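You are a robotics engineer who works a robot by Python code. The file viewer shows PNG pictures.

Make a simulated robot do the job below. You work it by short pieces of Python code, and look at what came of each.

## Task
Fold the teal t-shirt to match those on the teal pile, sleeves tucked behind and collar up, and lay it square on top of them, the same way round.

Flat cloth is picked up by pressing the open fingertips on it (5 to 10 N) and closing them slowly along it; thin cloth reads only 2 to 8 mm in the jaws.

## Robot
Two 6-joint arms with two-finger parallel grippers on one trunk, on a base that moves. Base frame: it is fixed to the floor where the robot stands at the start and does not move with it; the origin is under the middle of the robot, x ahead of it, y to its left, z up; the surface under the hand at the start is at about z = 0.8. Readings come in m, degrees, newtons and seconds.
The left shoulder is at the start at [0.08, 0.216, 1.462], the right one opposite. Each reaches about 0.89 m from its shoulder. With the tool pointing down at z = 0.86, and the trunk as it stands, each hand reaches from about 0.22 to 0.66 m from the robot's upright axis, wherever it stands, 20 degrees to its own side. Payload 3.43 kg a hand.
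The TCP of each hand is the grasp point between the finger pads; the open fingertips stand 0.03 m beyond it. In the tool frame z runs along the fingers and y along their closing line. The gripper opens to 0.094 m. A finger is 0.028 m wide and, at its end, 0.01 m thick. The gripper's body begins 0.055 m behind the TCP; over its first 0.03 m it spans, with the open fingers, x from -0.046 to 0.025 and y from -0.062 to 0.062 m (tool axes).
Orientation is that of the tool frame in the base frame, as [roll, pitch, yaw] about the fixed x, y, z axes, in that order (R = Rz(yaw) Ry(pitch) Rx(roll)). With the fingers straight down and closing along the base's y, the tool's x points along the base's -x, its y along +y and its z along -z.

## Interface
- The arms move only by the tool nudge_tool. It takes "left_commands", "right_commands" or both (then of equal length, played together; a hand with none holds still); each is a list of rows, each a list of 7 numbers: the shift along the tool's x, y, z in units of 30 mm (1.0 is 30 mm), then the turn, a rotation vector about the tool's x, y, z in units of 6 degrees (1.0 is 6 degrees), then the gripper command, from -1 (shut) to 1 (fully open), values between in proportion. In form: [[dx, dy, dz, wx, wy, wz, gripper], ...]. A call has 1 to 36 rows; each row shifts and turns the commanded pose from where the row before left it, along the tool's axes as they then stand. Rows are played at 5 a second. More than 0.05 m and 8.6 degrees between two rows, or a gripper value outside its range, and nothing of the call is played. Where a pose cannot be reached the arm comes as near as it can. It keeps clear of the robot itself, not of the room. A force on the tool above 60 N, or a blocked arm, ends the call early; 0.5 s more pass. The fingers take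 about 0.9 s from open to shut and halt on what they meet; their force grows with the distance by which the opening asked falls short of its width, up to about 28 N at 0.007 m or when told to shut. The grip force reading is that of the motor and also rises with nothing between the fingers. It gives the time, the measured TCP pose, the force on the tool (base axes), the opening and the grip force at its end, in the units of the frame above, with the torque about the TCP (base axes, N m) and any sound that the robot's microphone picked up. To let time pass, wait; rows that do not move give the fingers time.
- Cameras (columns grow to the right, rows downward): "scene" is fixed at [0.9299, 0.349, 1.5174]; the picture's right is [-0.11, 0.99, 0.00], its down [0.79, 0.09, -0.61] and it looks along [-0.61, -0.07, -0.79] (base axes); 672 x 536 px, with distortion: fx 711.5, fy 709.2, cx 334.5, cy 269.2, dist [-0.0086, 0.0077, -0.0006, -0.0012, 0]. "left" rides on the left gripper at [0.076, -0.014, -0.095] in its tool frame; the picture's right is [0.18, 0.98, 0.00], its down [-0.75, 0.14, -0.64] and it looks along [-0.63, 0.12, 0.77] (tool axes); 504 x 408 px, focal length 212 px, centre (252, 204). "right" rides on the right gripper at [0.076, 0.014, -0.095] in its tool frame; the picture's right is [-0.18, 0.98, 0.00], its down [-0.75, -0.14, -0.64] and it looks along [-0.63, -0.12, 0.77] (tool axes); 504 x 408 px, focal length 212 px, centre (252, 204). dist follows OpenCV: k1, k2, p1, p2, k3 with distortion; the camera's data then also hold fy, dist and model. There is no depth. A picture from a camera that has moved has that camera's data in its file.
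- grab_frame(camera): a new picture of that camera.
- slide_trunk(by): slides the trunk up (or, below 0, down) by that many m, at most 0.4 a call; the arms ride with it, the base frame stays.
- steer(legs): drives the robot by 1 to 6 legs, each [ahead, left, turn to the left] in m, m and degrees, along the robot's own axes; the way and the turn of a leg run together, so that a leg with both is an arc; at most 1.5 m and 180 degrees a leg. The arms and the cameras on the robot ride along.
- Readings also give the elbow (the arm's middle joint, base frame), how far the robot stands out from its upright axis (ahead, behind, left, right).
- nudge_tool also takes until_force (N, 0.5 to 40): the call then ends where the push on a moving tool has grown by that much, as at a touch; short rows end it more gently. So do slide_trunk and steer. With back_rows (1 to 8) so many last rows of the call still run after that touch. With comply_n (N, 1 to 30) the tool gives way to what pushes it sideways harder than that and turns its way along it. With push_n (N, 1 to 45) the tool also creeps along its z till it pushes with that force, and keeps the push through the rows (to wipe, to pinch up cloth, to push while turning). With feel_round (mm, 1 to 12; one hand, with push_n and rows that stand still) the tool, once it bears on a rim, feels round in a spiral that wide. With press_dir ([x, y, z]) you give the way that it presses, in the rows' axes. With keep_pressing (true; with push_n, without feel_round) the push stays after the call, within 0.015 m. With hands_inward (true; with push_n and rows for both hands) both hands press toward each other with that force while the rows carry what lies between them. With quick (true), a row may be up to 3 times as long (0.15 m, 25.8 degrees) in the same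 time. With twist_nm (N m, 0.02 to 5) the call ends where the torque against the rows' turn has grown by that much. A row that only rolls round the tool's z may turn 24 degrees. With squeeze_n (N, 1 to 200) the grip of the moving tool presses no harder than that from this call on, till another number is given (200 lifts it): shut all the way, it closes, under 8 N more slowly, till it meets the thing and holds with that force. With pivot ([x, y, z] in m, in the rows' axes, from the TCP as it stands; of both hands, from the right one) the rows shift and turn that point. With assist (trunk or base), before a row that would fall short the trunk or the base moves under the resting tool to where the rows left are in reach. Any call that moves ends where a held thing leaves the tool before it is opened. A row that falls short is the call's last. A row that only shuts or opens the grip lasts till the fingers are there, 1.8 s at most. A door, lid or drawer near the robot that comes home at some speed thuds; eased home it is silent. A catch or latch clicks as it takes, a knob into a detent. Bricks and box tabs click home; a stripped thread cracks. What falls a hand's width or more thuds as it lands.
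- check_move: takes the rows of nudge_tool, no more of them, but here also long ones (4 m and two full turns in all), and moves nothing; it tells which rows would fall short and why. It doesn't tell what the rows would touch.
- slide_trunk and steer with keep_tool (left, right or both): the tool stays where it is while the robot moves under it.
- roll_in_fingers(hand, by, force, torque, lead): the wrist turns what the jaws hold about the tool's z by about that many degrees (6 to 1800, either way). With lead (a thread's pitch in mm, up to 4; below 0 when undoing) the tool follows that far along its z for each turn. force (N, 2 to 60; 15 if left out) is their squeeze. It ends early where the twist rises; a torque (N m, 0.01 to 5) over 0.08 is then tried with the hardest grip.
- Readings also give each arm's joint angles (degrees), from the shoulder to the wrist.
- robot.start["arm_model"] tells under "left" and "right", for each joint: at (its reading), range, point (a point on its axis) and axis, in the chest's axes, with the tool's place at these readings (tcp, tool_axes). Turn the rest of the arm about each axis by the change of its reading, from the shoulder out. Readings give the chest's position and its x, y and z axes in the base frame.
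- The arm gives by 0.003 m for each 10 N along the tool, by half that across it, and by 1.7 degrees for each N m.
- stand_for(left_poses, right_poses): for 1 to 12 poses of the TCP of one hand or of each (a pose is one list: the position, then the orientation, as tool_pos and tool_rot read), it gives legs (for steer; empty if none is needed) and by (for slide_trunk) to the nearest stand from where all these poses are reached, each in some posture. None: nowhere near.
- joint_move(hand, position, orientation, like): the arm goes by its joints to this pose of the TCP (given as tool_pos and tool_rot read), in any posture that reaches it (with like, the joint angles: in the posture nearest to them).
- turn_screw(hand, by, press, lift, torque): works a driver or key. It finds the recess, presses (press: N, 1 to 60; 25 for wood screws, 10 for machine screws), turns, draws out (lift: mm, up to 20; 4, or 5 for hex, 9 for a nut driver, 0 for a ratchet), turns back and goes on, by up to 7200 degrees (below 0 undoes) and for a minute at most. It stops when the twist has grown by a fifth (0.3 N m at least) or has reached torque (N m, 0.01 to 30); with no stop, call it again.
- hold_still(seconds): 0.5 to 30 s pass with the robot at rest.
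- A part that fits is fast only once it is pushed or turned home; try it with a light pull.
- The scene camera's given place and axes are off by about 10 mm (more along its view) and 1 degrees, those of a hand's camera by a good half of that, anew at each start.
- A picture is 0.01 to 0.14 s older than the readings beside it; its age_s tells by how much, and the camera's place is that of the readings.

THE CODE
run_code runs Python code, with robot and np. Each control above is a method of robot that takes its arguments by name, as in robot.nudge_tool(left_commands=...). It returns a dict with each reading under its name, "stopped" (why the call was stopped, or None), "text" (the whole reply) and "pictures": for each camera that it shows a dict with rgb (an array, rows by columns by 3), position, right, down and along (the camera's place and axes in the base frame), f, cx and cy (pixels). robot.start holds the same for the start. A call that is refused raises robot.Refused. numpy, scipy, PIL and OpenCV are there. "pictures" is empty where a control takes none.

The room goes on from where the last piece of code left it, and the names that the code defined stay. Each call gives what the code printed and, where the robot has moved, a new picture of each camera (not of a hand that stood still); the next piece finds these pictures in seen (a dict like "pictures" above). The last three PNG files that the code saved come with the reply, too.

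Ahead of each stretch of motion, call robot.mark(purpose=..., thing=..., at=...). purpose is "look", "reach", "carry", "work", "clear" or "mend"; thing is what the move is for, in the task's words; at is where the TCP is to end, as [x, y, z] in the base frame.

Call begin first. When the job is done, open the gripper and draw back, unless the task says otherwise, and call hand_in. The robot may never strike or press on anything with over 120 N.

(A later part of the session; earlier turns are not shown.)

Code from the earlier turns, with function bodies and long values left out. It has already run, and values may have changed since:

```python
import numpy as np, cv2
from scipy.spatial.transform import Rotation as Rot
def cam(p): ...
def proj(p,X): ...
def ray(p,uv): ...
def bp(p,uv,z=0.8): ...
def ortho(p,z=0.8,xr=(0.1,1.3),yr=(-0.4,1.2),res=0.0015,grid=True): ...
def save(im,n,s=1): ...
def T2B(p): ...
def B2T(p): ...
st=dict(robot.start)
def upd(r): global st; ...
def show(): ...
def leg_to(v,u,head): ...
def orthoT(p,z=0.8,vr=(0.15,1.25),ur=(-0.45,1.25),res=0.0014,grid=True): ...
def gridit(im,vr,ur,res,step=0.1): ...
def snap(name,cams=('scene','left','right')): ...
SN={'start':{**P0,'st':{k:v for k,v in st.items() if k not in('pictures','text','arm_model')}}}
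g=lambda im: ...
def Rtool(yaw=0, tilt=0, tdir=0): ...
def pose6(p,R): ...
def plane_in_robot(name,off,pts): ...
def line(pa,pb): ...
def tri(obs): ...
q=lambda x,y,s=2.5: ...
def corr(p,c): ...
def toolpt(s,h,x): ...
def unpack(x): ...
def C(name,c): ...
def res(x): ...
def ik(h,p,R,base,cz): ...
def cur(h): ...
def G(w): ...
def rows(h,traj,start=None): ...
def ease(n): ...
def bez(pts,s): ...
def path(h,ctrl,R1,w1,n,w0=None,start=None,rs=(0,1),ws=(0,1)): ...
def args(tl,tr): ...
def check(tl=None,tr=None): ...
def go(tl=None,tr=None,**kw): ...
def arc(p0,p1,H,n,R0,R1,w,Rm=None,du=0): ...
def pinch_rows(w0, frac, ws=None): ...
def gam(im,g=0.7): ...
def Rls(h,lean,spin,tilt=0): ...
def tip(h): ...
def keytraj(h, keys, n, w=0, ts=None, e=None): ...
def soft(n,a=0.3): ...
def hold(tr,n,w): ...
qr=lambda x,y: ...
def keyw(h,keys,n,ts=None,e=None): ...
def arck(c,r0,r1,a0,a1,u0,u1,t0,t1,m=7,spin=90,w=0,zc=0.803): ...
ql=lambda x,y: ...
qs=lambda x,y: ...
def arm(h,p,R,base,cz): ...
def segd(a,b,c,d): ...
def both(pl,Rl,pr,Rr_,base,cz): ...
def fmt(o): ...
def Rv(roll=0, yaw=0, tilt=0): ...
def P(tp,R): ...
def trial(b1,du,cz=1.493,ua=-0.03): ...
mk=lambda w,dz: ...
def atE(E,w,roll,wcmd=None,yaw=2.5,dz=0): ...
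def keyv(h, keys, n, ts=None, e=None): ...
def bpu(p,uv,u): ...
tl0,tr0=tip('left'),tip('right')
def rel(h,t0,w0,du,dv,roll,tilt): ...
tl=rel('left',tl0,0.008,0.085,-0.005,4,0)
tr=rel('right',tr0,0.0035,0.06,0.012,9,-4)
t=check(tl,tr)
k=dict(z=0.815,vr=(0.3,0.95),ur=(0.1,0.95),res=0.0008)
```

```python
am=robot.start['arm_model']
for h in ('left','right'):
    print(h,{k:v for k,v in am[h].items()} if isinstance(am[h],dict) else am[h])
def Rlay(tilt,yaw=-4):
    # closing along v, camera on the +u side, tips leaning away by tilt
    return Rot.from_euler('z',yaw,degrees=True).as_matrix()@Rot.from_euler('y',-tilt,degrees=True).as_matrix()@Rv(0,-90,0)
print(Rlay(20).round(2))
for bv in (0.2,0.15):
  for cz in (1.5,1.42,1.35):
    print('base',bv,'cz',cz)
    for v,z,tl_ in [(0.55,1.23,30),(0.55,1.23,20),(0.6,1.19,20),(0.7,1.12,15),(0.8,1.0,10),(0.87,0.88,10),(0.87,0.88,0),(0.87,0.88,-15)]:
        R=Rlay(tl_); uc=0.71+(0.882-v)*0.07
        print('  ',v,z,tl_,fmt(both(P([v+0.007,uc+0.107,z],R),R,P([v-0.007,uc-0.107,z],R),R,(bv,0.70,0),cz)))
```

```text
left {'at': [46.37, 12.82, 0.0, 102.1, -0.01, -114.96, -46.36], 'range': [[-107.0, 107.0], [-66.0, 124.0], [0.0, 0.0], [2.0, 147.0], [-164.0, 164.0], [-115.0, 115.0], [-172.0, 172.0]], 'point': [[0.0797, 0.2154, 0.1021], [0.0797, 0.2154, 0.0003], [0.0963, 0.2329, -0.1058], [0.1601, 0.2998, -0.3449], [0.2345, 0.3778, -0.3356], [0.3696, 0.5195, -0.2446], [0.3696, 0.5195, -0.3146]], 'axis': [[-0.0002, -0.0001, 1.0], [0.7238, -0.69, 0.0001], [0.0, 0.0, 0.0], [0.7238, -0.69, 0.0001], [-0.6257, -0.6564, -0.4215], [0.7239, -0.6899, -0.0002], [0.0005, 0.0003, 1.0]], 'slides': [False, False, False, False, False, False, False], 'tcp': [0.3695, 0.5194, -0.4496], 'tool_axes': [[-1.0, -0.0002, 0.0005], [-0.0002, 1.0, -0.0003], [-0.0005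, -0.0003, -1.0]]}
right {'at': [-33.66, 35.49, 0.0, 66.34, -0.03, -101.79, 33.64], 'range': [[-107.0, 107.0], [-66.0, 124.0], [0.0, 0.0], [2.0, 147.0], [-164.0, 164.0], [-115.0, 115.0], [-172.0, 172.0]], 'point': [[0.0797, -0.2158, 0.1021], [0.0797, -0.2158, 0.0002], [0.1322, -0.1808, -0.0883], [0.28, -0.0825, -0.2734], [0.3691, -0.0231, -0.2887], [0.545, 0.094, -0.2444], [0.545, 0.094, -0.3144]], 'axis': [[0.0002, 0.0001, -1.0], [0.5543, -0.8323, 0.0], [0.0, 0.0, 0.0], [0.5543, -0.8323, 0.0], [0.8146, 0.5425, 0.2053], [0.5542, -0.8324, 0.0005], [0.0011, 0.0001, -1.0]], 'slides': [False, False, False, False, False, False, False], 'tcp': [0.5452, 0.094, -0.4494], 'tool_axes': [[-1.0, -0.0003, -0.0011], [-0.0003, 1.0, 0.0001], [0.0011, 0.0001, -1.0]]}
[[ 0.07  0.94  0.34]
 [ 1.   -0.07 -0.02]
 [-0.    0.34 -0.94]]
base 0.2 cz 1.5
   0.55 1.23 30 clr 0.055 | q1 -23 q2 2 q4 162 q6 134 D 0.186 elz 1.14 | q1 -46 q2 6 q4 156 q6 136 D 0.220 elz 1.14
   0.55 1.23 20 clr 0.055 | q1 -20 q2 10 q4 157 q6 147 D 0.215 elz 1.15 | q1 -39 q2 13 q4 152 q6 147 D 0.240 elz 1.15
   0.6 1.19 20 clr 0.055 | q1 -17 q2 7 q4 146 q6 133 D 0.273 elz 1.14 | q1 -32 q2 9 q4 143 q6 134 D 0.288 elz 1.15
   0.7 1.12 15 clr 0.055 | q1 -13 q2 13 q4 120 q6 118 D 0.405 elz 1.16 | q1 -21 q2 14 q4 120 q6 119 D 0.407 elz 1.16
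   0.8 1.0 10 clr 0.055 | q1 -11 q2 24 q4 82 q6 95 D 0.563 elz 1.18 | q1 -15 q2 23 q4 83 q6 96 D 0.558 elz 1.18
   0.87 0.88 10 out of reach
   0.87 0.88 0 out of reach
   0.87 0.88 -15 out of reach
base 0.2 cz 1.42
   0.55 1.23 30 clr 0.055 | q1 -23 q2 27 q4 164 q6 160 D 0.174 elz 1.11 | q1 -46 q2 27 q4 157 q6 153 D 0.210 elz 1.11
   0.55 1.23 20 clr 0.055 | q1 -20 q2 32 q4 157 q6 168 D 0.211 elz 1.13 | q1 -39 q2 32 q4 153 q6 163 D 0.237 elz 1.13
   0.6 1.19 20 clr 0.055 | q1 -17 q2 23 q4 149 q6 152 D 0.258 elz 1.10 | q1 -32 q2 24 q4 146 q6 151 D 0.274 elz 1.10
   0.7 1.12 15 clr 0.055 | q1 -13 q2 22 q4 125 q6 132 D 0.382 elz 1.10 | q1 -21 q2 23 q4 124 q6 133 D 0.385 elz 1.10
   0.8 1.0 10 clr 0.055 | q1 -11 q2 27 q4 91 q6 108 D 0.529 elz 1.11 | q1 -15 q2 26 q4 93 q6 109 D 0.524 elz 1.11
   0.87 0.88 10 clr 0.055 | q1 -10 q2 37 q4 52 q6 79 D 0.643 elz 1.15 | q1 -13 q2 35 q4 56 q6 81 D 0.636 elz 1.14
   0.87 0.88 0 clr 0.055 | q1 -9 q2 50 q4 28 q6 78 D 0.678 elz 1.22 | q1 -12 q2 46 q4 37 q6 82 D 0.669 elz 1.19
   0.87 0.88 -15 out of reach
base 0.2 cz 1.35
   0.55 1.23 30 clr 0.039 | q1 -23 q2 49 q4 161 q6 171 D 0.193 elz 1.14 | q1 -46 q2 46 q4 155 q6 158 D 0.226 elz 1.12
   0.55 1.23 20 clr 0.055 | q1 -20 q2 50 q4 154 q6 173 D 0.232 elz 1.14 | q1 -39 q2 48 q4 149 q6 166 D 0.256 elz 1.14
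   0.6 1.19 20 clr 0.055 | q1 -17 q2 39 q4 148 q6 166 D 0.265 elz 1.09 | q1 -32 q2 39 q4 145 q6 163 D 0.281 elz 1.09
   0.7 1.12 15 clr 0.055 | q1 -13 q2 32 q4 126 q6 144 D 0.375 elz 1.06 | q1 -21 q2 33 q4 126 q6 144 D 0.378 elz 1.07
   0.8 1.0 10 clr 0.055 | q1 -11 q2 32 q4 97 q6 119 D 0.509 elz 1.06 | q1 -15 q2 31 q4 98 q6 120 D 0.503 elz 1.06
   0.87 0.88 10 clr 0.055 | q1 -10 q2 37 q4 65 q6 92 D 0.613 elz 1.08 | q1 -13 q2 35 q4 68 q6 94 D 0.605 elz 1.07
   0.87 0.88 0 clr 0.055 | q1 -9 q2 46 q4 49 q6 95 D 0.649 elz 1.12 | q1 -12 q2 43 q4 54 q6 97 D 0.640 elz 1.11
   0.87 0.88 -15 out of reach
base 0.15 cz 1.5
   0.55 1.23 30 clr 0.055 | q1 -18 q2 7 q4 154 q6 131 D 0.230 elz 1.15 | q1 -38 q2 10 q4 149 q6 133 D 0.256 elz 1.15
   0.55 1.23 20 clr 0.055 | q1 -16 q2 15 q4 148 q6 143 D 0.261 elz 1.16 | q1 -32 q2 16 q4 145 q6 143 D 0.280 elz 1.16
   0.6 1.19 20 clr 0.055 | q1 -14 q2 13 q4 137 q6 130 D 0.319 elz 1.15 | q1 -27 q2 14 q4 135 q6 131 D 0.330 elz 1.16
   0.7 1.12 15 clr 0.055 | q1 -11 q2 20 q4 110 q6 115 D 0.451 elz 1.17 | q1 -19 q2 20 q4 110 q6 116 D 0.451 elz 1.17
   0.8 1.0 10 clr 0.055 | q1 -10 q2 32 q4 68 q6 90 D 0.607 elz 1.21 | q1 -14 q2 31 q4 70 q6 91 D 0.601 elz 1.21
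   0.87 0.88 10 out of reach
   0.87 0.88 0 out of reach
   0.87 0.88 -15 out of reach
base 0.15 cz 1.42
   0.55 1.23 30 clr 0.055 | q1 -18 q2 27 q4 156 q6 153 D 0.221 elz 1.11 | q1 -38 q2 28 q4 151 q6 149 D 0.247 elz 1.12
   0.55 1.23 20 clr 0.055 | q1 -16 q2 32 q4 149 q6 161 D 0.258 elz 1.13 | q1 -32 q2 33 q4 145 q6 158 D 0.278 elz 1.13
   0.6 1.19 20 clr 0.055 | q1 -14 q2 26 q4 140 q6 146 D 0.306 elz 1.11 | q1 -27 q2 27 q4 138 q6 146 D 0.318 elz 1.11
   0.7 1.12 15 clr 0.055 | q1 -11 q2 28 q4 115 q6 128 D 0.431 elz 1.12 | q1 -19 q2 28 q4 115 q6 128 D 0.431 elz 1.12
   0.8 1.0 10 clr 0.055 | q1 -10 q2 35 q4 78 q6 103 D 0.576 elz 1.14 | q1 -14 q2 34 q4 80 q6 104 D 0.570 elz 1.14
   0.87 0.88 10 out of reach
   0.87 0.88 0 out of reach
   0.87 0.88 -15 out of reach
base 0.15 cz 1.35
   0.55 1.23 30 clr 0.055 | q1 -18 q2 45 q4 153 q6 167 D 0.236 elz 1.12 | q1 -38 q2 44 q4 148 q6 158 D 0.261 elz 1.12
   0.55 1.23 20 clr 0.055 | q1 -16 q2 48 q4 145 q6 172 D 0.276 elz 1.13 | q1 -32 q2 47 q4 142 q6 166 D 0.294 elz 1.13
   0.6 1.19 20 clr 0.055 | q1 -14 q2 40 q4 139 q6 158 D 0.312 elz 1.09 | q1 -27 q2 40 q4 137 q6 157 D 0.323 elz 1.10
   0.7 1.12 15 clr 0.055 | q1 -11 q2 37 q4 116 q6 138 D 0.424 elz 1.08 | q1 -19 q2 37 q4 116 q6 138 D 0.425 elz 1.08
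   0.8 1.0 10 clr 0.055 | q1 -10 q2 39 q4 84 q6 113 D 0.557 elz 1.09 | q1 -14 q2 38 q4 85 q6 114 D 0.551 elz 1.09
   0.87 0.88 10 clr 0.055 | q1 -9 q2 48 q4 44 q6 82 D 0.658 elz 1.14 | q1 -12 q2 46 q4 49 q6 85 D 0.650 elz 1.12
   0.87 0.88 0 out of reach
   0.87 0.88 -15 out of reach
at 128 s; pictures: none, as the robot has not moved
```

```python
print('hang')
for d_ in (0.40,0.43,0.46,0.5):
    for z in (1.19,1.23):
        for tl_ in (30,35,40,45,50,55,60,65,70):
            R=Rlay(tl_); o=both(P([d_+0.007,0.04+0.107,z],R),R,P([d_-0.007,0.04-0.107,z],R),R,(0,0,0),1.5)
            if o and max(o[1]['q6'],o[2]['q6'])<111: print(d_,z,tl_,fmt(o)); break
print('pick')
res=[]
for bv in (0.10,0.13,0.16,0.19):
  for bu in (0.15,0.2,0.25,0.3,0.35):
    for hd in (0,10,20):
        Rl=Rv(10,4,0);Rr=Rv(10,0,0)
        o=both(P([0.445,0.225,0.803],Rl),Rl,P([0.66,0.21,0.803],Rr),Rr,(bv,bu,hd),1.5)
        if o and o[2]['D']<0.665 and o[0]>0.02: print(bv,bu,hd,fmt(o))
```

```text
hang
0.4 1.19 45 clr 0.055 | q1 -20 q2 -16 q4 155 q6 95 D 0.224 elz 1.14 | q1 -47 q2 -8 q4 148 q6 105 D 0.261 elz 1.14
0.4 1.23 50 clr 0.055 | q1 -21 q2 -14 q4 160 q6 97 D 0.198 elz 1.14 | q1 -50 q2 -5 q4 152 q6 107 D 0.241 elz 1.14
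0.43 1.19 40 clr 0.055 | q1 -16 q2 -6 q4 150 q6 104 D 0.251 elz 1.14 | q1 -40 q2 -1 q4 144 q6 110 D 0.282 elz 1.14
0.43 1.23 50 clr 0.055 | q1 -18 q2 -9 q4 156 q6 97 D 0.221 elz 1.14 | q1 -45 q2 -2 q4 149 q6 105 D 0.259 elz 1.14
0.46 1.19 40 clr 0.055 | q1 -14 q2 -2 q4 145 q6 104 D 0.276 elz 1.14 | q1 -36 q2 2 q4 140 q6 108 D 0.303 elz 1.14
0.46 1.23 45 clr 0.055 | q1 -15 q2 0 q4 150 q6 106 D 0.251 elz 1.14 | q1 -38 q2 5 q4 144 q6 110 D 0.282 elz 1.14
0.5 1.19 40 clr 0.055 | q1 -12 q2 4 q4 139 q6 103 D 0.311 elz 1.14 | q1 -31 q2 7 q4 135 q6 106 D 0.333 elz 1.14
0.5 1.23 45 clr 0.055 | q1 -12 q2 6 q4 143 q6 104 D 0.287 elz 1.14 | q1 -33 q2 9 q4 139 q6 107 D 0.313 elz 1.15
pick
0.1 0.15 20 clr 0.042 | q1 -49 q2 10 q4 65 q6 81 D 0.613 elz 1.15 | q1 -5 q2 22 q4 48 q6 66 D 0.651 elz 1.18
0.1 0.2 10 clr 0.038 | q1 -48 q2 9 q4 67 q6 83 D 0.608 elz 1.15 | q1 -11 q2 27 q4 40 q6 63 D 0.665 elz 1.19
0.1 0.2 20 clr 0.023 | q1 -55 q2 15 q4 58 q6 80 D 0.630 elz 1.16 | q1 1 q2 17 q4 55 q6 69 D 0.638 elz 1.17
0.13 0.15 10 clr 0.051 | q1 -45 q2 -0 q4 78 q6 84 D 0.575 elz 1.14 | q1 -18 q2 25 q4 43 q6 64 D 0.660 elz 1.19
0.13 0.15 20 clr 0.042 | q1 -52 q2 6 q4 71 q6 83 D 0.596 elz 1.14 | q1 -7 q2 16 q4 57 q6 69 D 0.632 elz 1.16
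0.13 0.2 10 clr 0.032 | q1 -51 q2 5 q4 72 q6 84 D 0.593 elz 1.14 | q1 -12 q2 20 q4 51 q6 68 D 0.645 elz 1.17
0.13 0.2 20 clr 0.023 | q1 -58 q2 11 q4 65 q6 82 D 0.614 elz 1.15 | q1 -1 q2 12 q4 63 q6 72 D 0.619 elz 1.15
0.13 0.25 0 clr 0.027 | q1 -50 q2 5 q4 72 q6 85 D 0.594 elz 1.14 | q1 -17 q2 26 q4 42 q6 65 D 0.661 elz 1.19
0.16 0.15 10 clr 0.050 | q1 -48 q2 -4 q4 82 q6 85 D 0.561 elz 1.14 | q1 -20 q2 19 q4 53 q6 67 D 0.641 elz 1.17
0.16 0.15 20 clr 0.045 | q1 -54 q2 1 q4 76 q6 84 D 0.581 elz 1.14 | q1 -9 q2 11 q4 65 q6 71 D 0.615 elz 1.15
0.16 0.2 0 clr 0.039 | q1 -48 q2 -5 q4 83 q6 86 D 0.560 elz 1.14 | q1 -24 q2 23 q4 47 q6 66 D 0.654 elz 1.18
0.16 0.2 10 clr 0.032 | q1 -55 q2 1 q4 77 q6 85 D 0.580 elz 1.14 | q1 -14 q2 14 q4 60 q6 70 D 0.626 elz 1.16
0.16 0.2 20 clr 0.025 | q1 -61 q2 6 q4 70 q6 84 D 0.600 elz 1.14 | q1 -2 q2 7 q4 70 q6 73 D 0.601 elz 1.14
0.16 0.25 0 clr 0.021 | q1 -54 q2 2 q4 76 q6 86 D 0.583 elz 1.14 | q1 -18 q2 19 q4 53 q6 69 D 0.641 elz 1.17
0.19 0.15 0 clr 0.055 | q1 -46 q2 -13 q4 91 q6 85 D 0.530 elz 1.14 | q1 -31 q2 22 q4 48 q6 65 D 0.651 elz 1.18
0.19 0.15 10 clr 0.053 | q1 -52 q2 -8 q4 86 q6 85 D 0.548 elz 1.14 | q1 -22 q2 13 q4 61 q6 69 D 0.624 elz 1.16
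0.19 0.15 20 clr 0.049 | q1 -57 q2 -3 q4 81 q6 85 D 0.567 elz 1.14 | q1 -11 q2 6 q4 71 q6 72 D 0.598 elz 1.14
0.19 0.2 0 clr 0.038 | q1 -52 q2 -8 q4 86 q6 86 D 0.550 elz 1.14 | q1 -25 q2 17 q4 56 q6 69 D 0.635 elz 1.16
0.19 0.2 10 clr 0.034 | q1 -58 q2 -2 q4 80 q6 86 D 0.568 elz 1.14 | q1 -15 q2 9 q4 67 q6 72 D 0.608 elz 1.15
0.19 0.2 20 clr 0.029 | q1 -64 q2 3 q4 75 q6 85 D 0.586 elz 1.14 | q1 -4 q2 2 q4 75 q6 74 D 0.584 elz 1.14
at 128 s; pictures: none, as the robot has not moved
```

```python
def pair(c,psi,half):
    e=np.array([np.cos(np.radians(psi)),np.sin(np.radians(psi)),0]); c=np.array(c,float)
    return c-half*e,c+half*e   # left (near at psi 0), right (far)
def liftkeys(B,cz,keys,half=0.1075):
    for v,u,z,psi,roll,tl_,tr_ in keys:
        a,b=pair([v,u,z],psi,half); Rl=Rv(roll,psi,tl_); Rr=Rv(roll,psi,tr_)
        print((v,u,z,psi,roll,tl_,tr_),fmt(both(P(a,Rl),Rl,P(b,Rr),Rr,B,cz)))
B1=(0.16,0.15,20)
liftkeys(B1,1.505,[(0.5525,0.235,0.86,-3,12,0,0),(0.555,0.255,0.93,-3,12,0,0),(0.565,0.28,1.0,-6,14,4,0),(0.58,0.305,1.06,-15,20,14,3),(0.595,0.325,1.11,-28,28,20,6),(0.60,0.33,1.15,-45,35,18,6),(0.595,0.32,1.18,-62,40,10,2),(0.59,0.307,1.195,-74,43,4,0)])
print()
B1=(0.13,0.16,15)
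liftkeys(B1,1.505,[(0.5525,0.235,0.86,-3,12,0,0),(0.555,0.255,0.93,-3,12,0,0),(0.56,0.28,1.0,-6,14,4,0),(0.57,0.30,1.06,-15,20,14,3),(0.58,0.31,1.11,-28,28,20,6),(0.585,0.305,1.15,-45,35,18,6),(0.58,0.29,1.18,-65,40,10,2),(0.575,0.28,1.195,-79,43,4,0)])
```

```text
(0.5525, 0.235, 0.86, -3, 12, 0, 0) clr 0.040 | q1 -54 q2 -2 q4 90 q6 93 D 0.536 elz 1.14 | q1 -11 q2 9 q4 77 q6 79 D 0.580 elz 1.15
(0.555, 0.255, 0.93, -3, 12, 0, 0) clr 0.048 | q1 -51 q2 -4 q4 104 q6 105 D 0.478 elz 1.14 | q1 -13 q2 10 q4 88 q6 91 D 0.542 elz 1.15
(0.565, 0.28, 1.0, -6, 14, 4, 0) clr 0.062 | q1 -48 q2 -5 q4 118 q6 113 D 0.416 elz 1.14 | q1 -14 q2 13 q4 96 q6 100 D 0.511 elz 1.16
(0.58, 0.305, 1.06, -15, 20, 14, 3) clr 0.072 | q1 -45 q2 -10 q4 131 q6 109 D 0.353 elz 1.14 | q1 -14 q2 13 q4 106 q6 101 D 0.469 elz 1.16
(0.595, 0.325, 1.11, -28, 28, 20, 6) clr 0.074 | q1 -37 q2 -12 q4 139 q6 101 D 0.308 elz 1.14 | q1 -14 q2 10 q4 117 q6 99 D 0.421 elz 1.16
(0.6, 0.33, 1.15, -45, 35, 18, 6) clr 0.069 | q1 -27 q2 -10 q4 144 q6 98 D 0.285 elz 1.14 | q1 -18 q2 5 q4 129 q6 98 D 0.364 elz 1.15
(0.595, 0.32, 1.18, -62, 40, 10, 2) clr 0.065 | q1 -22 q2 -6 q4 145 q6 99 D 0.278 elz 1.14 | q1 -23 q2 0 q4 139 q6 100 D 0.309 elz 1.14
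(0.59, 0.307, 1.195, -74, 43, 4, 0) clr 0.061 | q1 -21 q2 -4 q4 145 q6 99 D 0.279 elz 1.14 | q1 -30 q2 -3 q4 145 q6 103 D 0.279 elz 1.14

(0.5525, 0.235, 0.86, -3, 12, 0, 0) clr 0.033 | q1 -49 q2 -0 q4 87 q6 93 D 0.544 elz 1.14 | q1 -13 q2 16 q4 67 q6 77 D 0.609 elz 1.17
(0.555, 0.255, 0.93, -3, 12, 0, 0) clr 0.038 | q1 -46 q2 -2 q4 102 q6 105 D 0.487 elz 1.14 | q1 -15 q2 16 q4 79 q6 89 D 0.573 elz 1.17
(0.56, 0.28, 1.0, -6, 14, 4, 0) clr 0.062 | q1 -44 q2 -4 q4 116 q6 113 D 0.423 elz 1.14 | q1 -16 q2 18 q4 88 q6 98 D 0.541 elz 1.17
(0.57, 0.3, 1.06, -15, 20, 14, 3) clr 0.072 | q1 -42 q2 -9 q4 130 q6 110 D 0.357 elz 1.14 | q1 -16 q2 17 q4 100 q6 100 D 0.495 elz 1.17
(0.58, 0.31, 1.11, -28, 28, 20, 6) clr 0.074 | q1 -38 q2 -12 q4 139 q6 103 D 0.311 elz 1.14 | q1 -15 q2 13 q4 113 q6 99 D 0.438 elz 1.16
(0.585, 0.305, 1.15, -45, 35, 18, 6) clr 0.069 | q1 -31 q2 -10 q4 144 q6 100 D 0.286 elz 1.14 | q1 -16 q2 7 q4 126 q6 98 D 0.375 elz 1.15
(0.58, 0.29, 1.18, -65, 40, 10, 2) clr 0.065 | q1 -24 q2 -6 q4 145 q6 100 D 0.278 elz 1.14 | q1 -21 q2 1 q4 139 q6 100 D 0.311 elz 1.14
(0.575, 0.28, 1.195, -79, 43, 4, 0) clr 0.061 | q1 -20 q2 -3 q4 144 q6 99 D 0.281 elz 1.14 | q1 -29 q2 -3 q4 144 q6 103 D 0.281 elz 1.14
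at 128 s; pictures: none, as the robot has not moved
```

```python
def baseT():
    b=st['robot x, y, heading']; x=B2T([b[0],b[1],0]); return (x[0],x[1],b[2]-23.9)
def remap(tr,Bfrom,Bto,dz=0):
    Rz=Rot.from_euler('z',Bto[2]-Bfrom[2],degrees=True).as_matrix()
    return [(Rz@(np.array(p)-[Bfrom[0],Bfrom[1],0])+[Bto[0],Bto[1],dz],Rz@R,w) for p,R,w in tr]
def eul(R):
    # (roll,yaw,tilt) of Rv
    from scipy.optimize import least_squares
    f=lambda x:Rot.from_matrix(Rv(*x).T@R).as_rotvec()
    y=np.degrees(np.arctan2(-R[0,1],R[1,1]))
    return least_squares(f,[0,y,0]).x
B1=(0.16,0.15,20); B0=baseT(); print(B0)
S={h:remap([(*cur(h),0.035)],B0,B1)[0] for h in ('left','right')}
for h in S: print(h,S[h][0]+0.03*S[h][1][:,2],eul(S[h][1]))
def swap(S,n,endL,endR):
    l0=[*(S['left'][0]+0.03*S['left'][1][:,2]),*eul(S['left'][1]),0.036]
    r0=[*(S['right'][0]+0.03*S['right'][1][:,2]),*eul(S['right'][1]),0.036]
    KL=[l0,[0.535,0.385,0.90,5,24,0,0.042],[0.48,0.32,0.895,6,12,0,0.052],endL]
    KR=[r0,[0.43,0.19,0.90,8,20,0,0.042],[0.59,0.17,0.895,7,8,0,0.052],endR]
    return keyv('left',KL,n),keyv('right',KR,n)
endL=[0.445,0.225,0.86,6,4,0,0.058]; endR=[0.66,0.212,0.86,6,1,0,0.058]
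tl,tr=swap(S,14,endL,endR)
for a,b in zip(tl,tr): print(fmt(both(a[0],a[1],b[0],b[1],B1,1.462)))
LK=[(0.5525,0.225,0.806,-3,12,0,0),(0.5525,0.235,0.86,-3,12,0,0),(0.555,0.255,0.93,-3,12,2,0),(0.565,0.28,1.0,-6,14,7,0),(0.58,0.305,1.06,-15,20,15,3),(0.595,0.325,1.11,-28,27,18,5),(0.603,0.33,1.15,-45,34,15,4),(0.60,0.32,1.18,-62,39,8,2),(0.595,0.309,1.195,-74,42,2,0)]
def lk2traj(K,half=0.1075):
    L=[];Rr_=[]
    for v,u,z,psi,roll,a_,b_ in K:
        a,b=pair([v,u,z],psi,half); Rl=Rv(roll,psi,a_); Rr=Rv(roll,psi,b_)
        L.append((P(a,Rl),Rl,0.0)); Rr_.append((P(b,Rr),Rr,0.0))
    return L,Rr_
L1,R1=lk2traj(LK[:1]); L2,R2=lk2traj(LK[1:])
TL=remap(tl+L1,B1,B0)+remap(L2,B1,B0,-0.043); TR=remap(tr+R1,B1,B0)+remap(R2,B1,B0,-0.043)
t=check(TL,TR)
```

```text
(np.float64(0.2029914399005655), np.float64(0.5183020792232028), -10.099999999999998)
left [0.5473 0.3862 0.8899] [ 4.  32.7 -0.3]
right [0.3573 0.2851 0.8895] [ 8.9 32.5 -4. ]
clr 0.045 | q1 -21 q2 6 q4 94 q6 103 D 0.518 elz 1.11 | q1 -53 q2 -12 q4 113 q6 97 D 0.439 elz 1.10
clr 0.062 | q1 -21 q2 6 q4 95 q6 103 D 0.516 elz 1.11 | q1 -50 q2 -15 q4 116 q6 97 D 0.423 elz 1.10
clr 0.071 | q1 -22 q2 6 q4 96 q6 104 D 0.512 elz 1.11 | q1 -46 q2 -18 q4 119 q6 96 D 0.410 elz 1.11
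clr 0.074 | q1 -22 q2 5 q4 97 q6 104 D 0.508 elz 1.10 | q1 -41 q2 -20 q4 121 q6 96 D 0.401 elz 1.11
clr 0.071 | q1 -22 q2 4 q4 98 q6 104 D 0.504 elz 1.10 | q1 -35 q2 -20 q4 121 q6 96 D 0.400 elz 1.11
clr 0.065 | q1 -23 q2 3 q4 99 q6 104 D 0.497 elz 1.10 | q1 -27 q2 -18 q4 119 q6 97 D 0.409 elz 1.11
clr 0.056 | q1 -26 q2 1 q4 102 q6 105 D 0.487 elz 1.10 | q1 -19 q2 -13 q4 116 q6 99 D 0.427 elz 1.10
clr 0.045 | q1 -31 q2 -2 q4 104 q6 105 D 0.478 elz 1.10 | q1 -14 q2 -8 q4 110 q6 99 D 0.450 elz 1.10
clr 0.062 | q1 -35 q2 -3 q4 105 q6 105 D 0.472 elz 1.10 | q1 -10 q2 -4 q4 106 q6 99 D 0.470 elz 1.10
clr 0.052 | q1 -39 q2 -4 q4 105 q6 104 D 0.472 elz 1.10 | q1 -9 q2 -1 q4 102 q6 98 D 0.488 elz 1.10
clr 0.048 | q1 -42 q2 -4 q4 105 q6 103 D 0.476 elz 1.10 | q1 -9 q2 2 q4 97 q6 97 D 0.507 elz 1.10
clr 0.055 | q1 -46 q2 -4 q4 103 q6 102 D 0.483 elz 1.10 | q1 -9 q2 5 q4 92 q6 95 D 0.525 elz 1.10
clr 0.052 | q1 -50 q2 -4 q4 101 q6 100 D 0.491 elz 1.10 | q1 -10 q2 7 q4 88 q6 93 D 0.540 elz 1.11
clr 0.043 | q1 -52 q2 -3 q4 99 q6 99 D 0.499 elz 1.10 | q1 -11 q2 9 q4 85 q6 91 D 0.552 elz 1.11
left_commands 23 max step 0.076 m 18.1 deg
right_commands 23 max step 0.073 m 17.9 deg
every row is in reach
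at 128 s; pictures: scene
```

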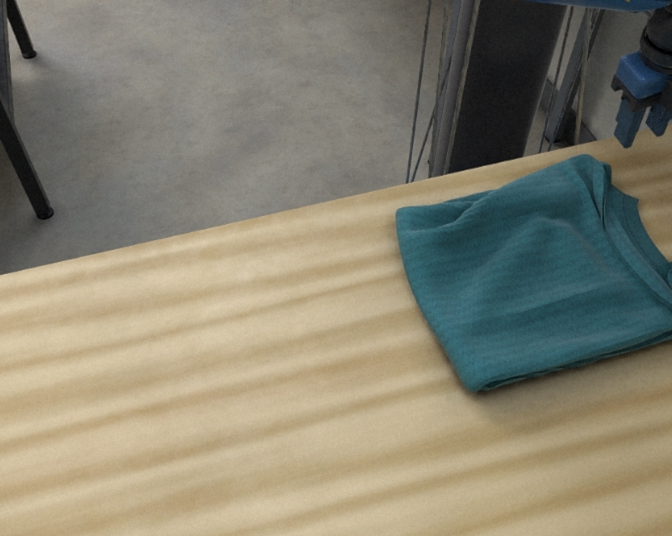

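```python
robot.mark(purpose='reach',thing='fold end of the folded teal t-shirt',at=[float(x) for x in T2B([0.66,0.212,0.84])])
leg=leg_to(0.16,0.15,43.9); print(leg)
r=upd(robot.steer(legs=[leg])); show()
d=snap('d0')
k=dict(z=0.812,vr=(0.3,0.95),ur=(0.05,0.75),res=0.0008)
save(gam(orthoT(C('d0','scene'),**k)),'o1.png')
save(gam(orthoT(C('d0','right'),**k)),'o2.png')
save(gam(orthoT(C('d0','left'),**k)),'o3.png')
```

```text
[-0.07547548203005146, -0.36742955572721697, 30.099999999999998]
left T [0.5498 0.3813 0.9199] z [-0.04  0.05 -1.  ] y [-0.54  0.84  0.07] F [0.2, 0.1, -0.2] w 0.036 gf 0.0 q [-21.2, 6.7, 0.0, 93.2, -3.3, -102.3, 33.2] elb [0.239 0.374 1.107]
right T [0.3627 0.2793 0.9189] z [-0.14  0.09 -0.99] y [-0.52  0.84  0.15] F [0.1, -1.5, -1.2] w 0.0355 gf 0.0 q [-53.8, -8.9, 0.0, 109.6, 9.4, -97.7, 43.2] elb [ 0.304 -0.047  1.098]
base T [0.1589 0.1424] 44.2 chest [0.1596 0.1476 1.4621] [-0.794, 0.046] out [0.5, 0.38, 0.34, 0.35] t 131.2
at 131 s; pictures: scene, right, left, o1.png, o2.png, o3.png
```

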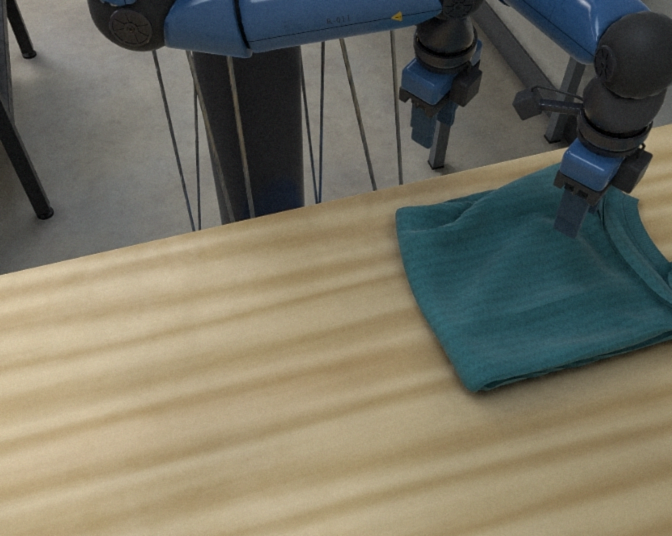

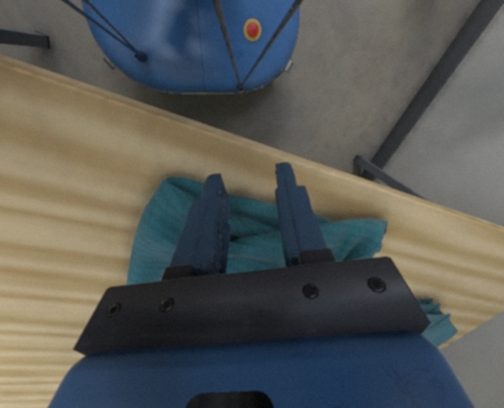

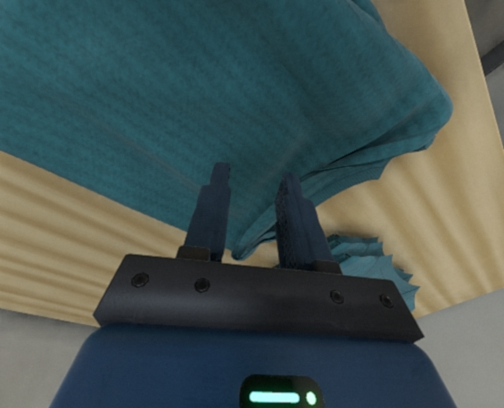

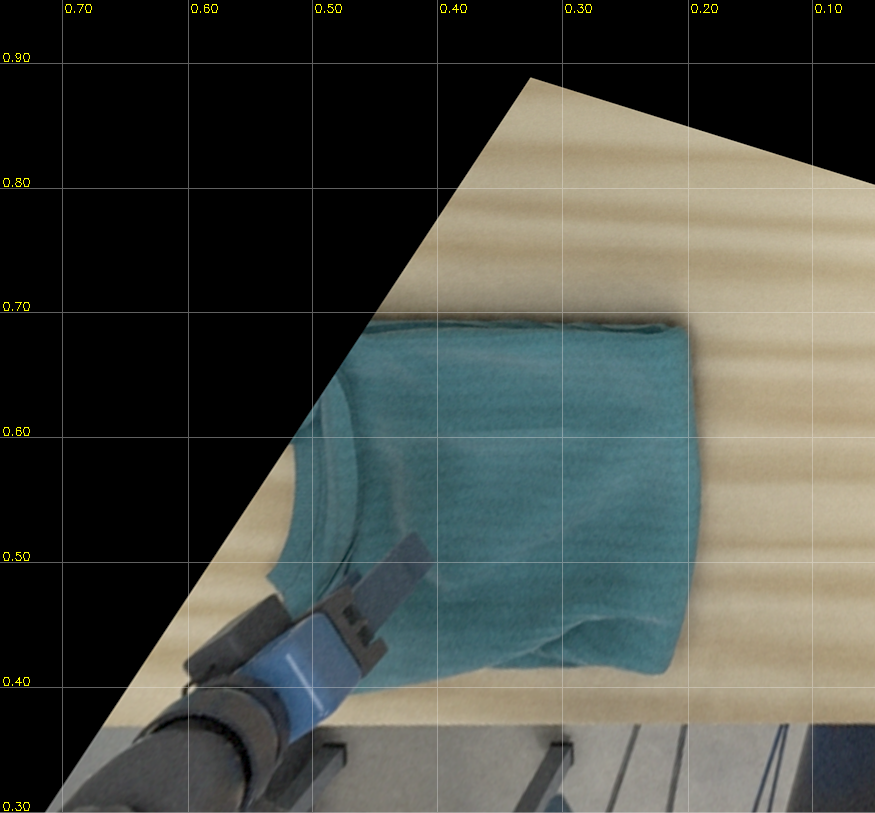

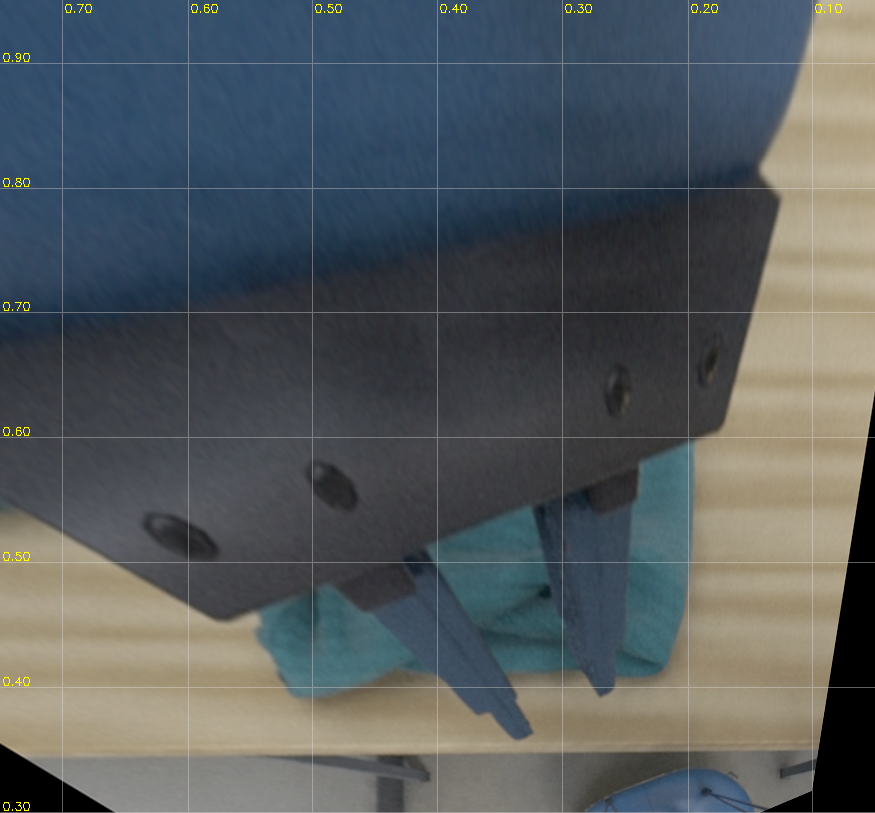

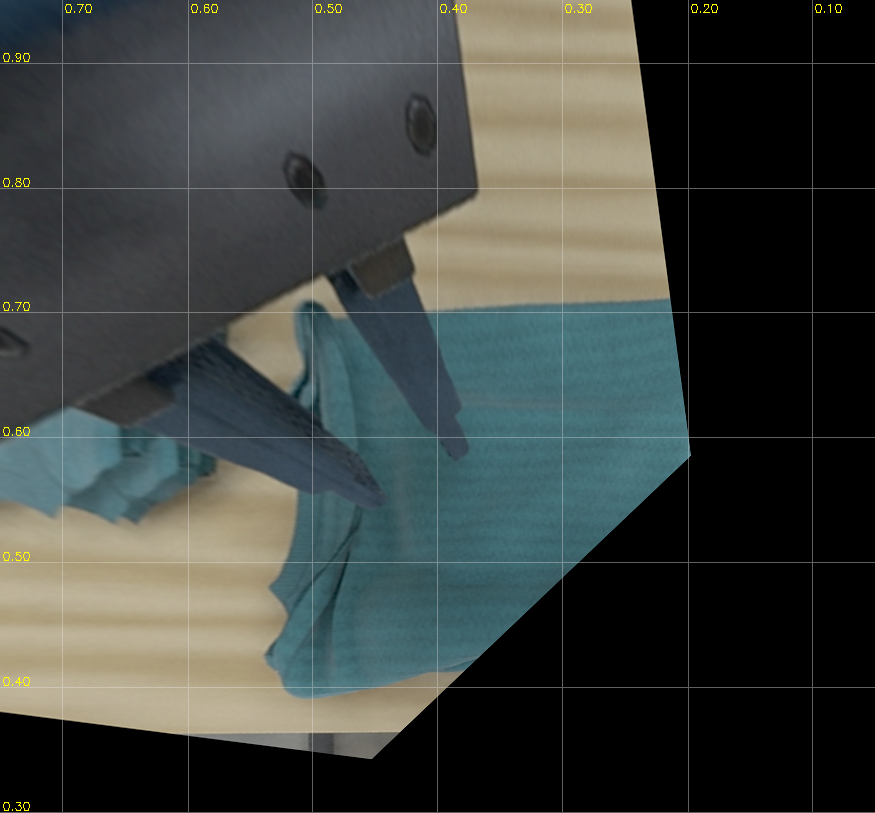

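```python
def atI(I,w,roll,yaw=-1,wcmd=None):
    R=Rv(roll,yaw,0); return (np.array(I,float)-w/2*R[:,1]-0.03*R[:,2],R,w if wcmd is None else wcmd)
IL=np.array([0.452,0.247,0.824]); IR=np.array([0.657,0.245,0.824]); WL,WR=0.054,0.058
def tipof(x): return x[0]+0.03*x[1][:,2]
eL=[*tipof(atI(IL,WL,6,-2)),6,-2,0,WL]; eR=[*tipof(atI(IR,WR,6,0)),6,0,0,WR]
l0=[*tip('left'),*eul(cur('left')[1]),0.036]; r0=[*tip('right'),*eul(cur('right')[1]),0.036]
KL=[l0,[0.535,0.375,0.90,5,24,0,0.042],[0.485,0.31,0.895,6,10,0,0.05],[eL[0]+0.003,eL[1]+0.008,0.865,6,0,0,WL],eL]
KR=[r0,[0.43,0.19,0.90,8,20,0,0.042],[0.585,0.17,0.895,7,7,0,0.052],[eR[0]-0.004,eR[1]-0.006,0.865,6,1,0,WR],eR]
ts=[0,0.28,0.58,0.82,1]
tl=keyv('left',KL,18,ts); tr=keyv('right',KR,18,ts)
print(min(both(a[0],a[1],b[0],b[1],baseT(),1.462)[0] for a,b in zip(tl,tr)))
t=check(tl,tr)
if 'every row' in t:
    r=go(tl,tr); show()
    d=snap('d1')
    save(gam(d['scene']['rgb'][120:440,330:672]),'z.png',3)
    save(gam(d['left']['rgb']),'l.png',2)
    save(gam(d['right']['rgb']),'r.png',2)
```

```text
0.0317038420681541
left_commands 18 max step 0.030 m 3.3 deg
right_commands 18 max step 0.039 m 3.1 deg
every row is in reach
left T [0.452  0.2164 0.8512] z [ 0.    0.11 -0.99] y [0.03 0.99 0.11] F [1.3, 0.8, 0.3] w 0.053 gf 0.0 q [-52.1, -1.7, 0.0, 90.5, -5.3, -92.0, 30.2] elb [0.182 0.362 1.099]
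right T [0.6573 0.2112 0.8504] z [-0.    0.11 -0.99] y [0.   0.99 0.11] F [-0.8, -1.3, -0.1] w 0.0575 gf 0.0 q [-11.9, 9.4, 0.0, 77.1, 5.2, -83.3, 31.8] elb [0.39  0.022 1.111]
base T [0.159  0.1423] 44.2 chest [0.1601 0.1461 1.4621] [-0.794, 0.046] out [0.54, 0.38, 0.34, 0.35] t 135.2
at 135 s; pictures: scene, right, left, z.png, l.png, r.png
```

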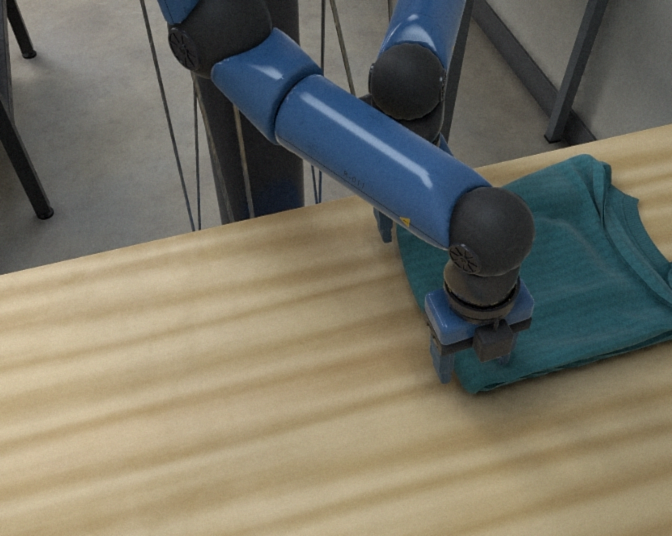

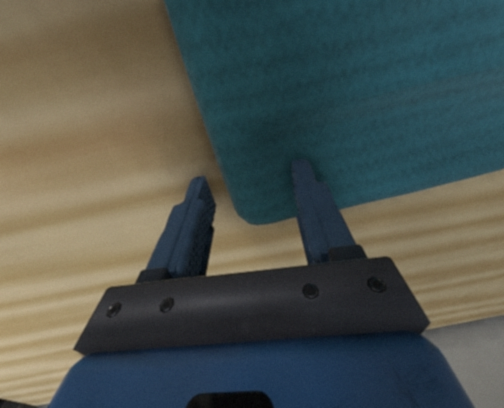

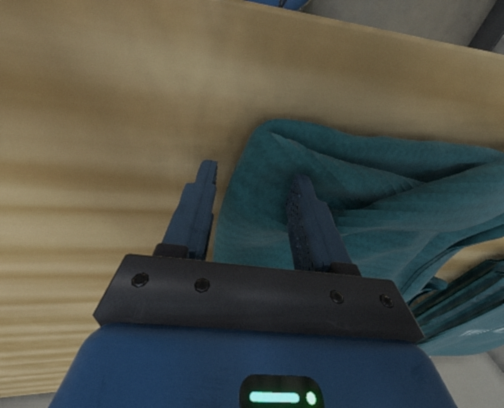

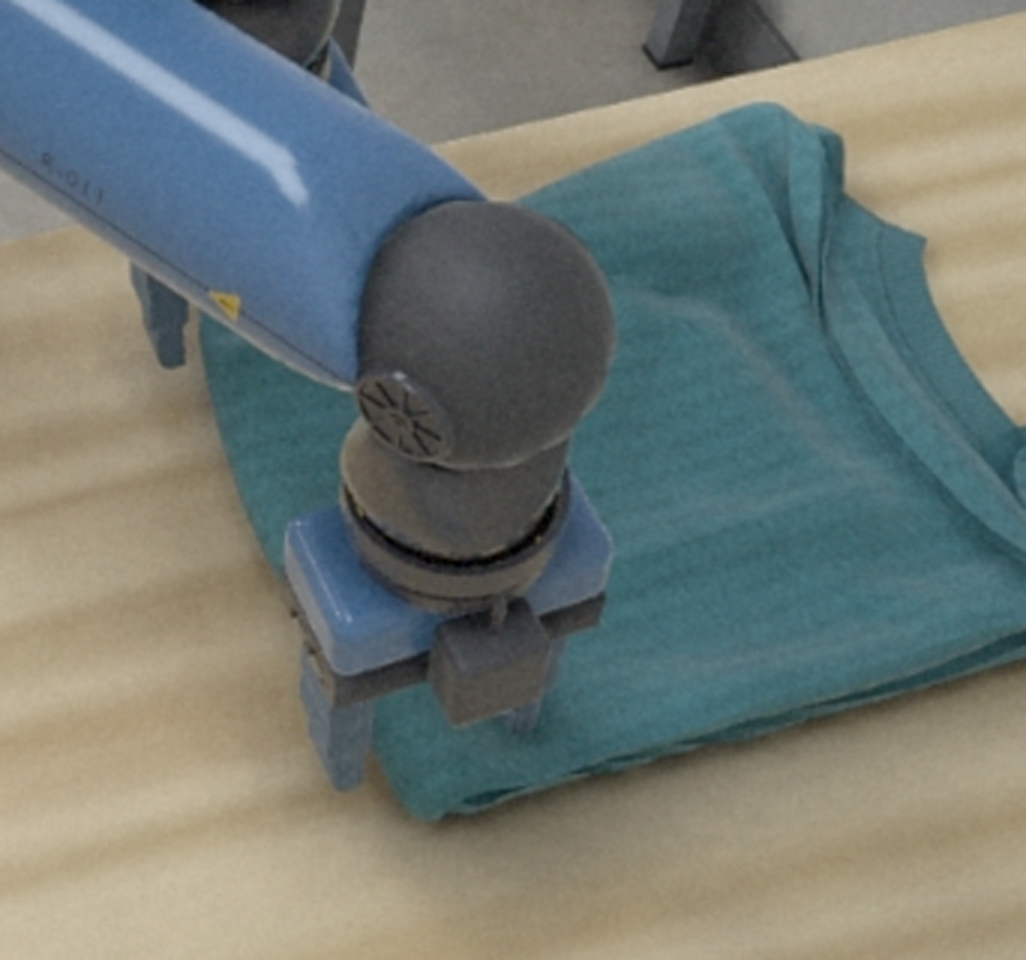

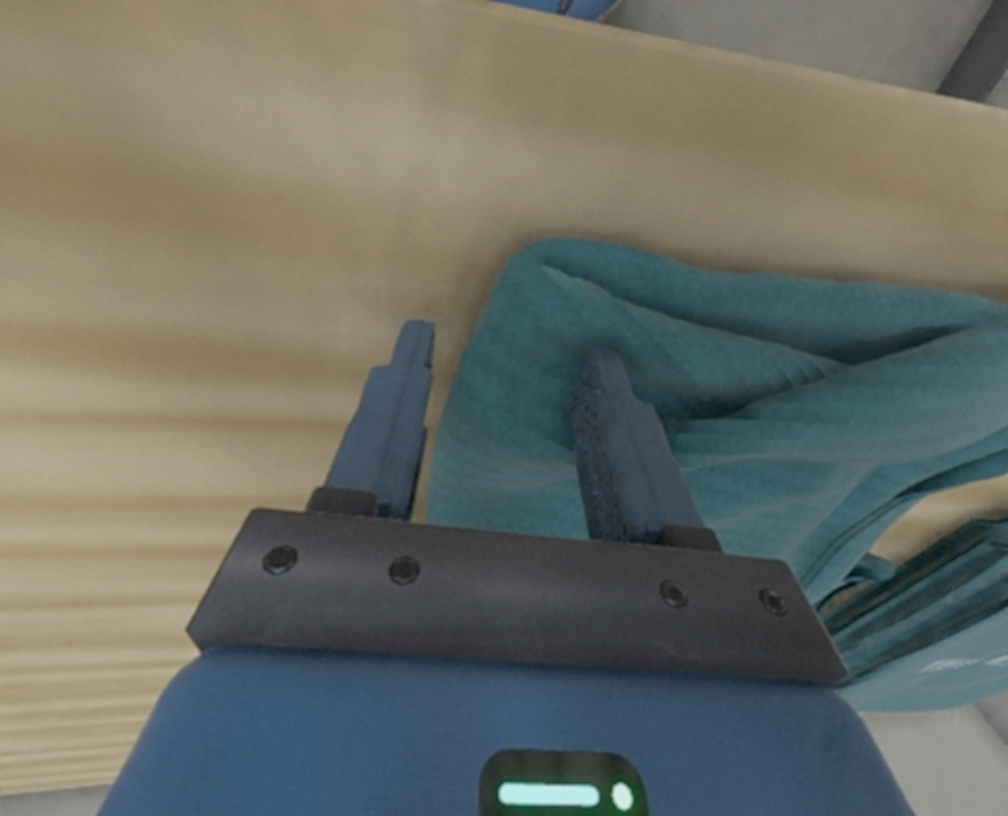

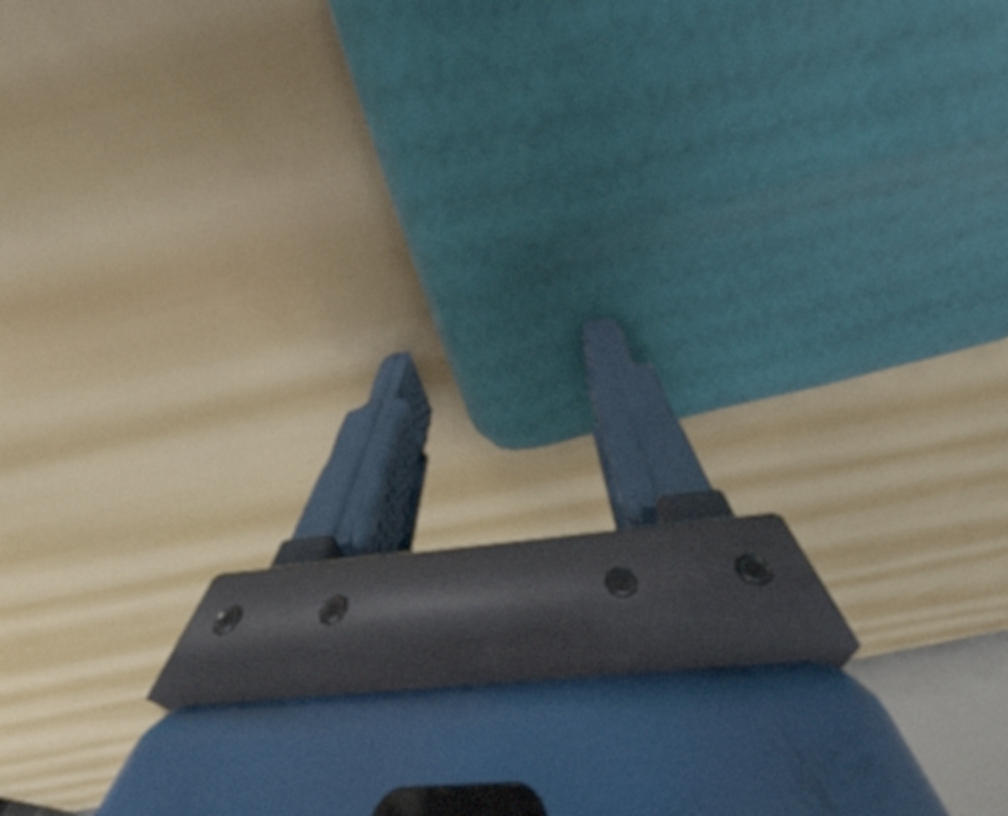

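```python
rl=[[0,0,0.005/0.03,0,0,0,G(WL)]]*2+[[0,0,0,0,0,0,G(WL)]]*3
rr=[[0,0,0.005/0.03,0,0,0,G(WR)]]*2+[[0,0,0,0,0,0,G(WR)]]*3
r=upd(robot.nudge_tool(left_commands=rl,right_commands=rr,push_n=7)); print(r['text'][:600]); show()
def tips2(h):
    p,R=cur(h); w=st[h+'_width']; t=p+0.03*R[:,2]
    return t+w/2*R[:,1], t-w/2*R[:,1], t-(w/2+0.01)*R[:,1]
for h in ('left','right'): print(h,'inner, outer pad, outer back',tips2(h))
d=snap('d2')
save(gam(d['scene']['rgb'][120:440,330:672]),'z.png',3)
save(gam(d['left']['rgb']),'l.png',2)
save(gam(d['right']['rgb']),'r.png',2)
```

```text
time_s: 136.7
left_tool_pos: [0.3247, 0.3816, 0.8354]
left_tool_rot: [173.7, 0.1, -157.9]
left_contact_force: [1.7, 0.4, 5.7]
left_mean force: [1.02, -0.03, 4.42]
left_wrist_torque: [0.25, 0.3, 0.18]
left_width: 0.053
left_finger_force: 0.1
left_joint angles: [-52.1, -1.4, 0.0, 87.2, -5.5, -89.0, 30.4]
left_elbow: [0.022, 0.405, 1.099]
right_tool_pos: [0.5148, 0.4607, 0.836]
right_tool_rot: [173.6, 0.1, -156.3]
right_contact_force: [-0.4, 0.0, 2.3]
right_mean force: [-0.64, -0.38, 2.59]
right_wrist_torque: [0.17, -0.03, 0.06]
right_width: 0.0575
right_finger_force: 0.3
right_joint angles: [-12
left T [0.4515 0.2173 0.8354] z [ 0.01  0.11 -0.99] y [0.03 0.99 0.11] F [1.7, 0.4, 5.7] w 0.053 gf 0.1 q [-52.1, -1.4, 0.0, 87.2, -5.5, -89.0, 30.4] elb [0.184 0.361 1.099]
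right T [0.6573 0.2126 0.836 ] z [ 0.    0.11 -0.99] y [0.   0.99 0.11] F [-0.4, 0.0, 2.3] w 0.0575 gf 0.3 q [-12.0, 10.1, 0.0, 73.5, 5.4, -80.2, 31.6] elb [0.394 0.025 1.112]
base T [0.1589 0.1422] 44.2 chest [0.159  0.1455 1.4621] [-0.794, 0.046] out [0.54, 0.38, 0.34, 0.35] t 136.7
left inner, outer pad, outer back (array([0.4524, 0.2469, 0.8085]), array([0.4508, 0.1943, 0.8027]), array([0.4505, 0.1844, 0.8016]))
right inner, outer pad, outer back (array([0.6575, 0.2445, 0.8094]), array([0.6573, 0.1874, 0.803 ]), array([0.6572, 0.1775, 0.8019]))
at 137 s; pictures: scene, right, left, z.png, l.png, r.png
```

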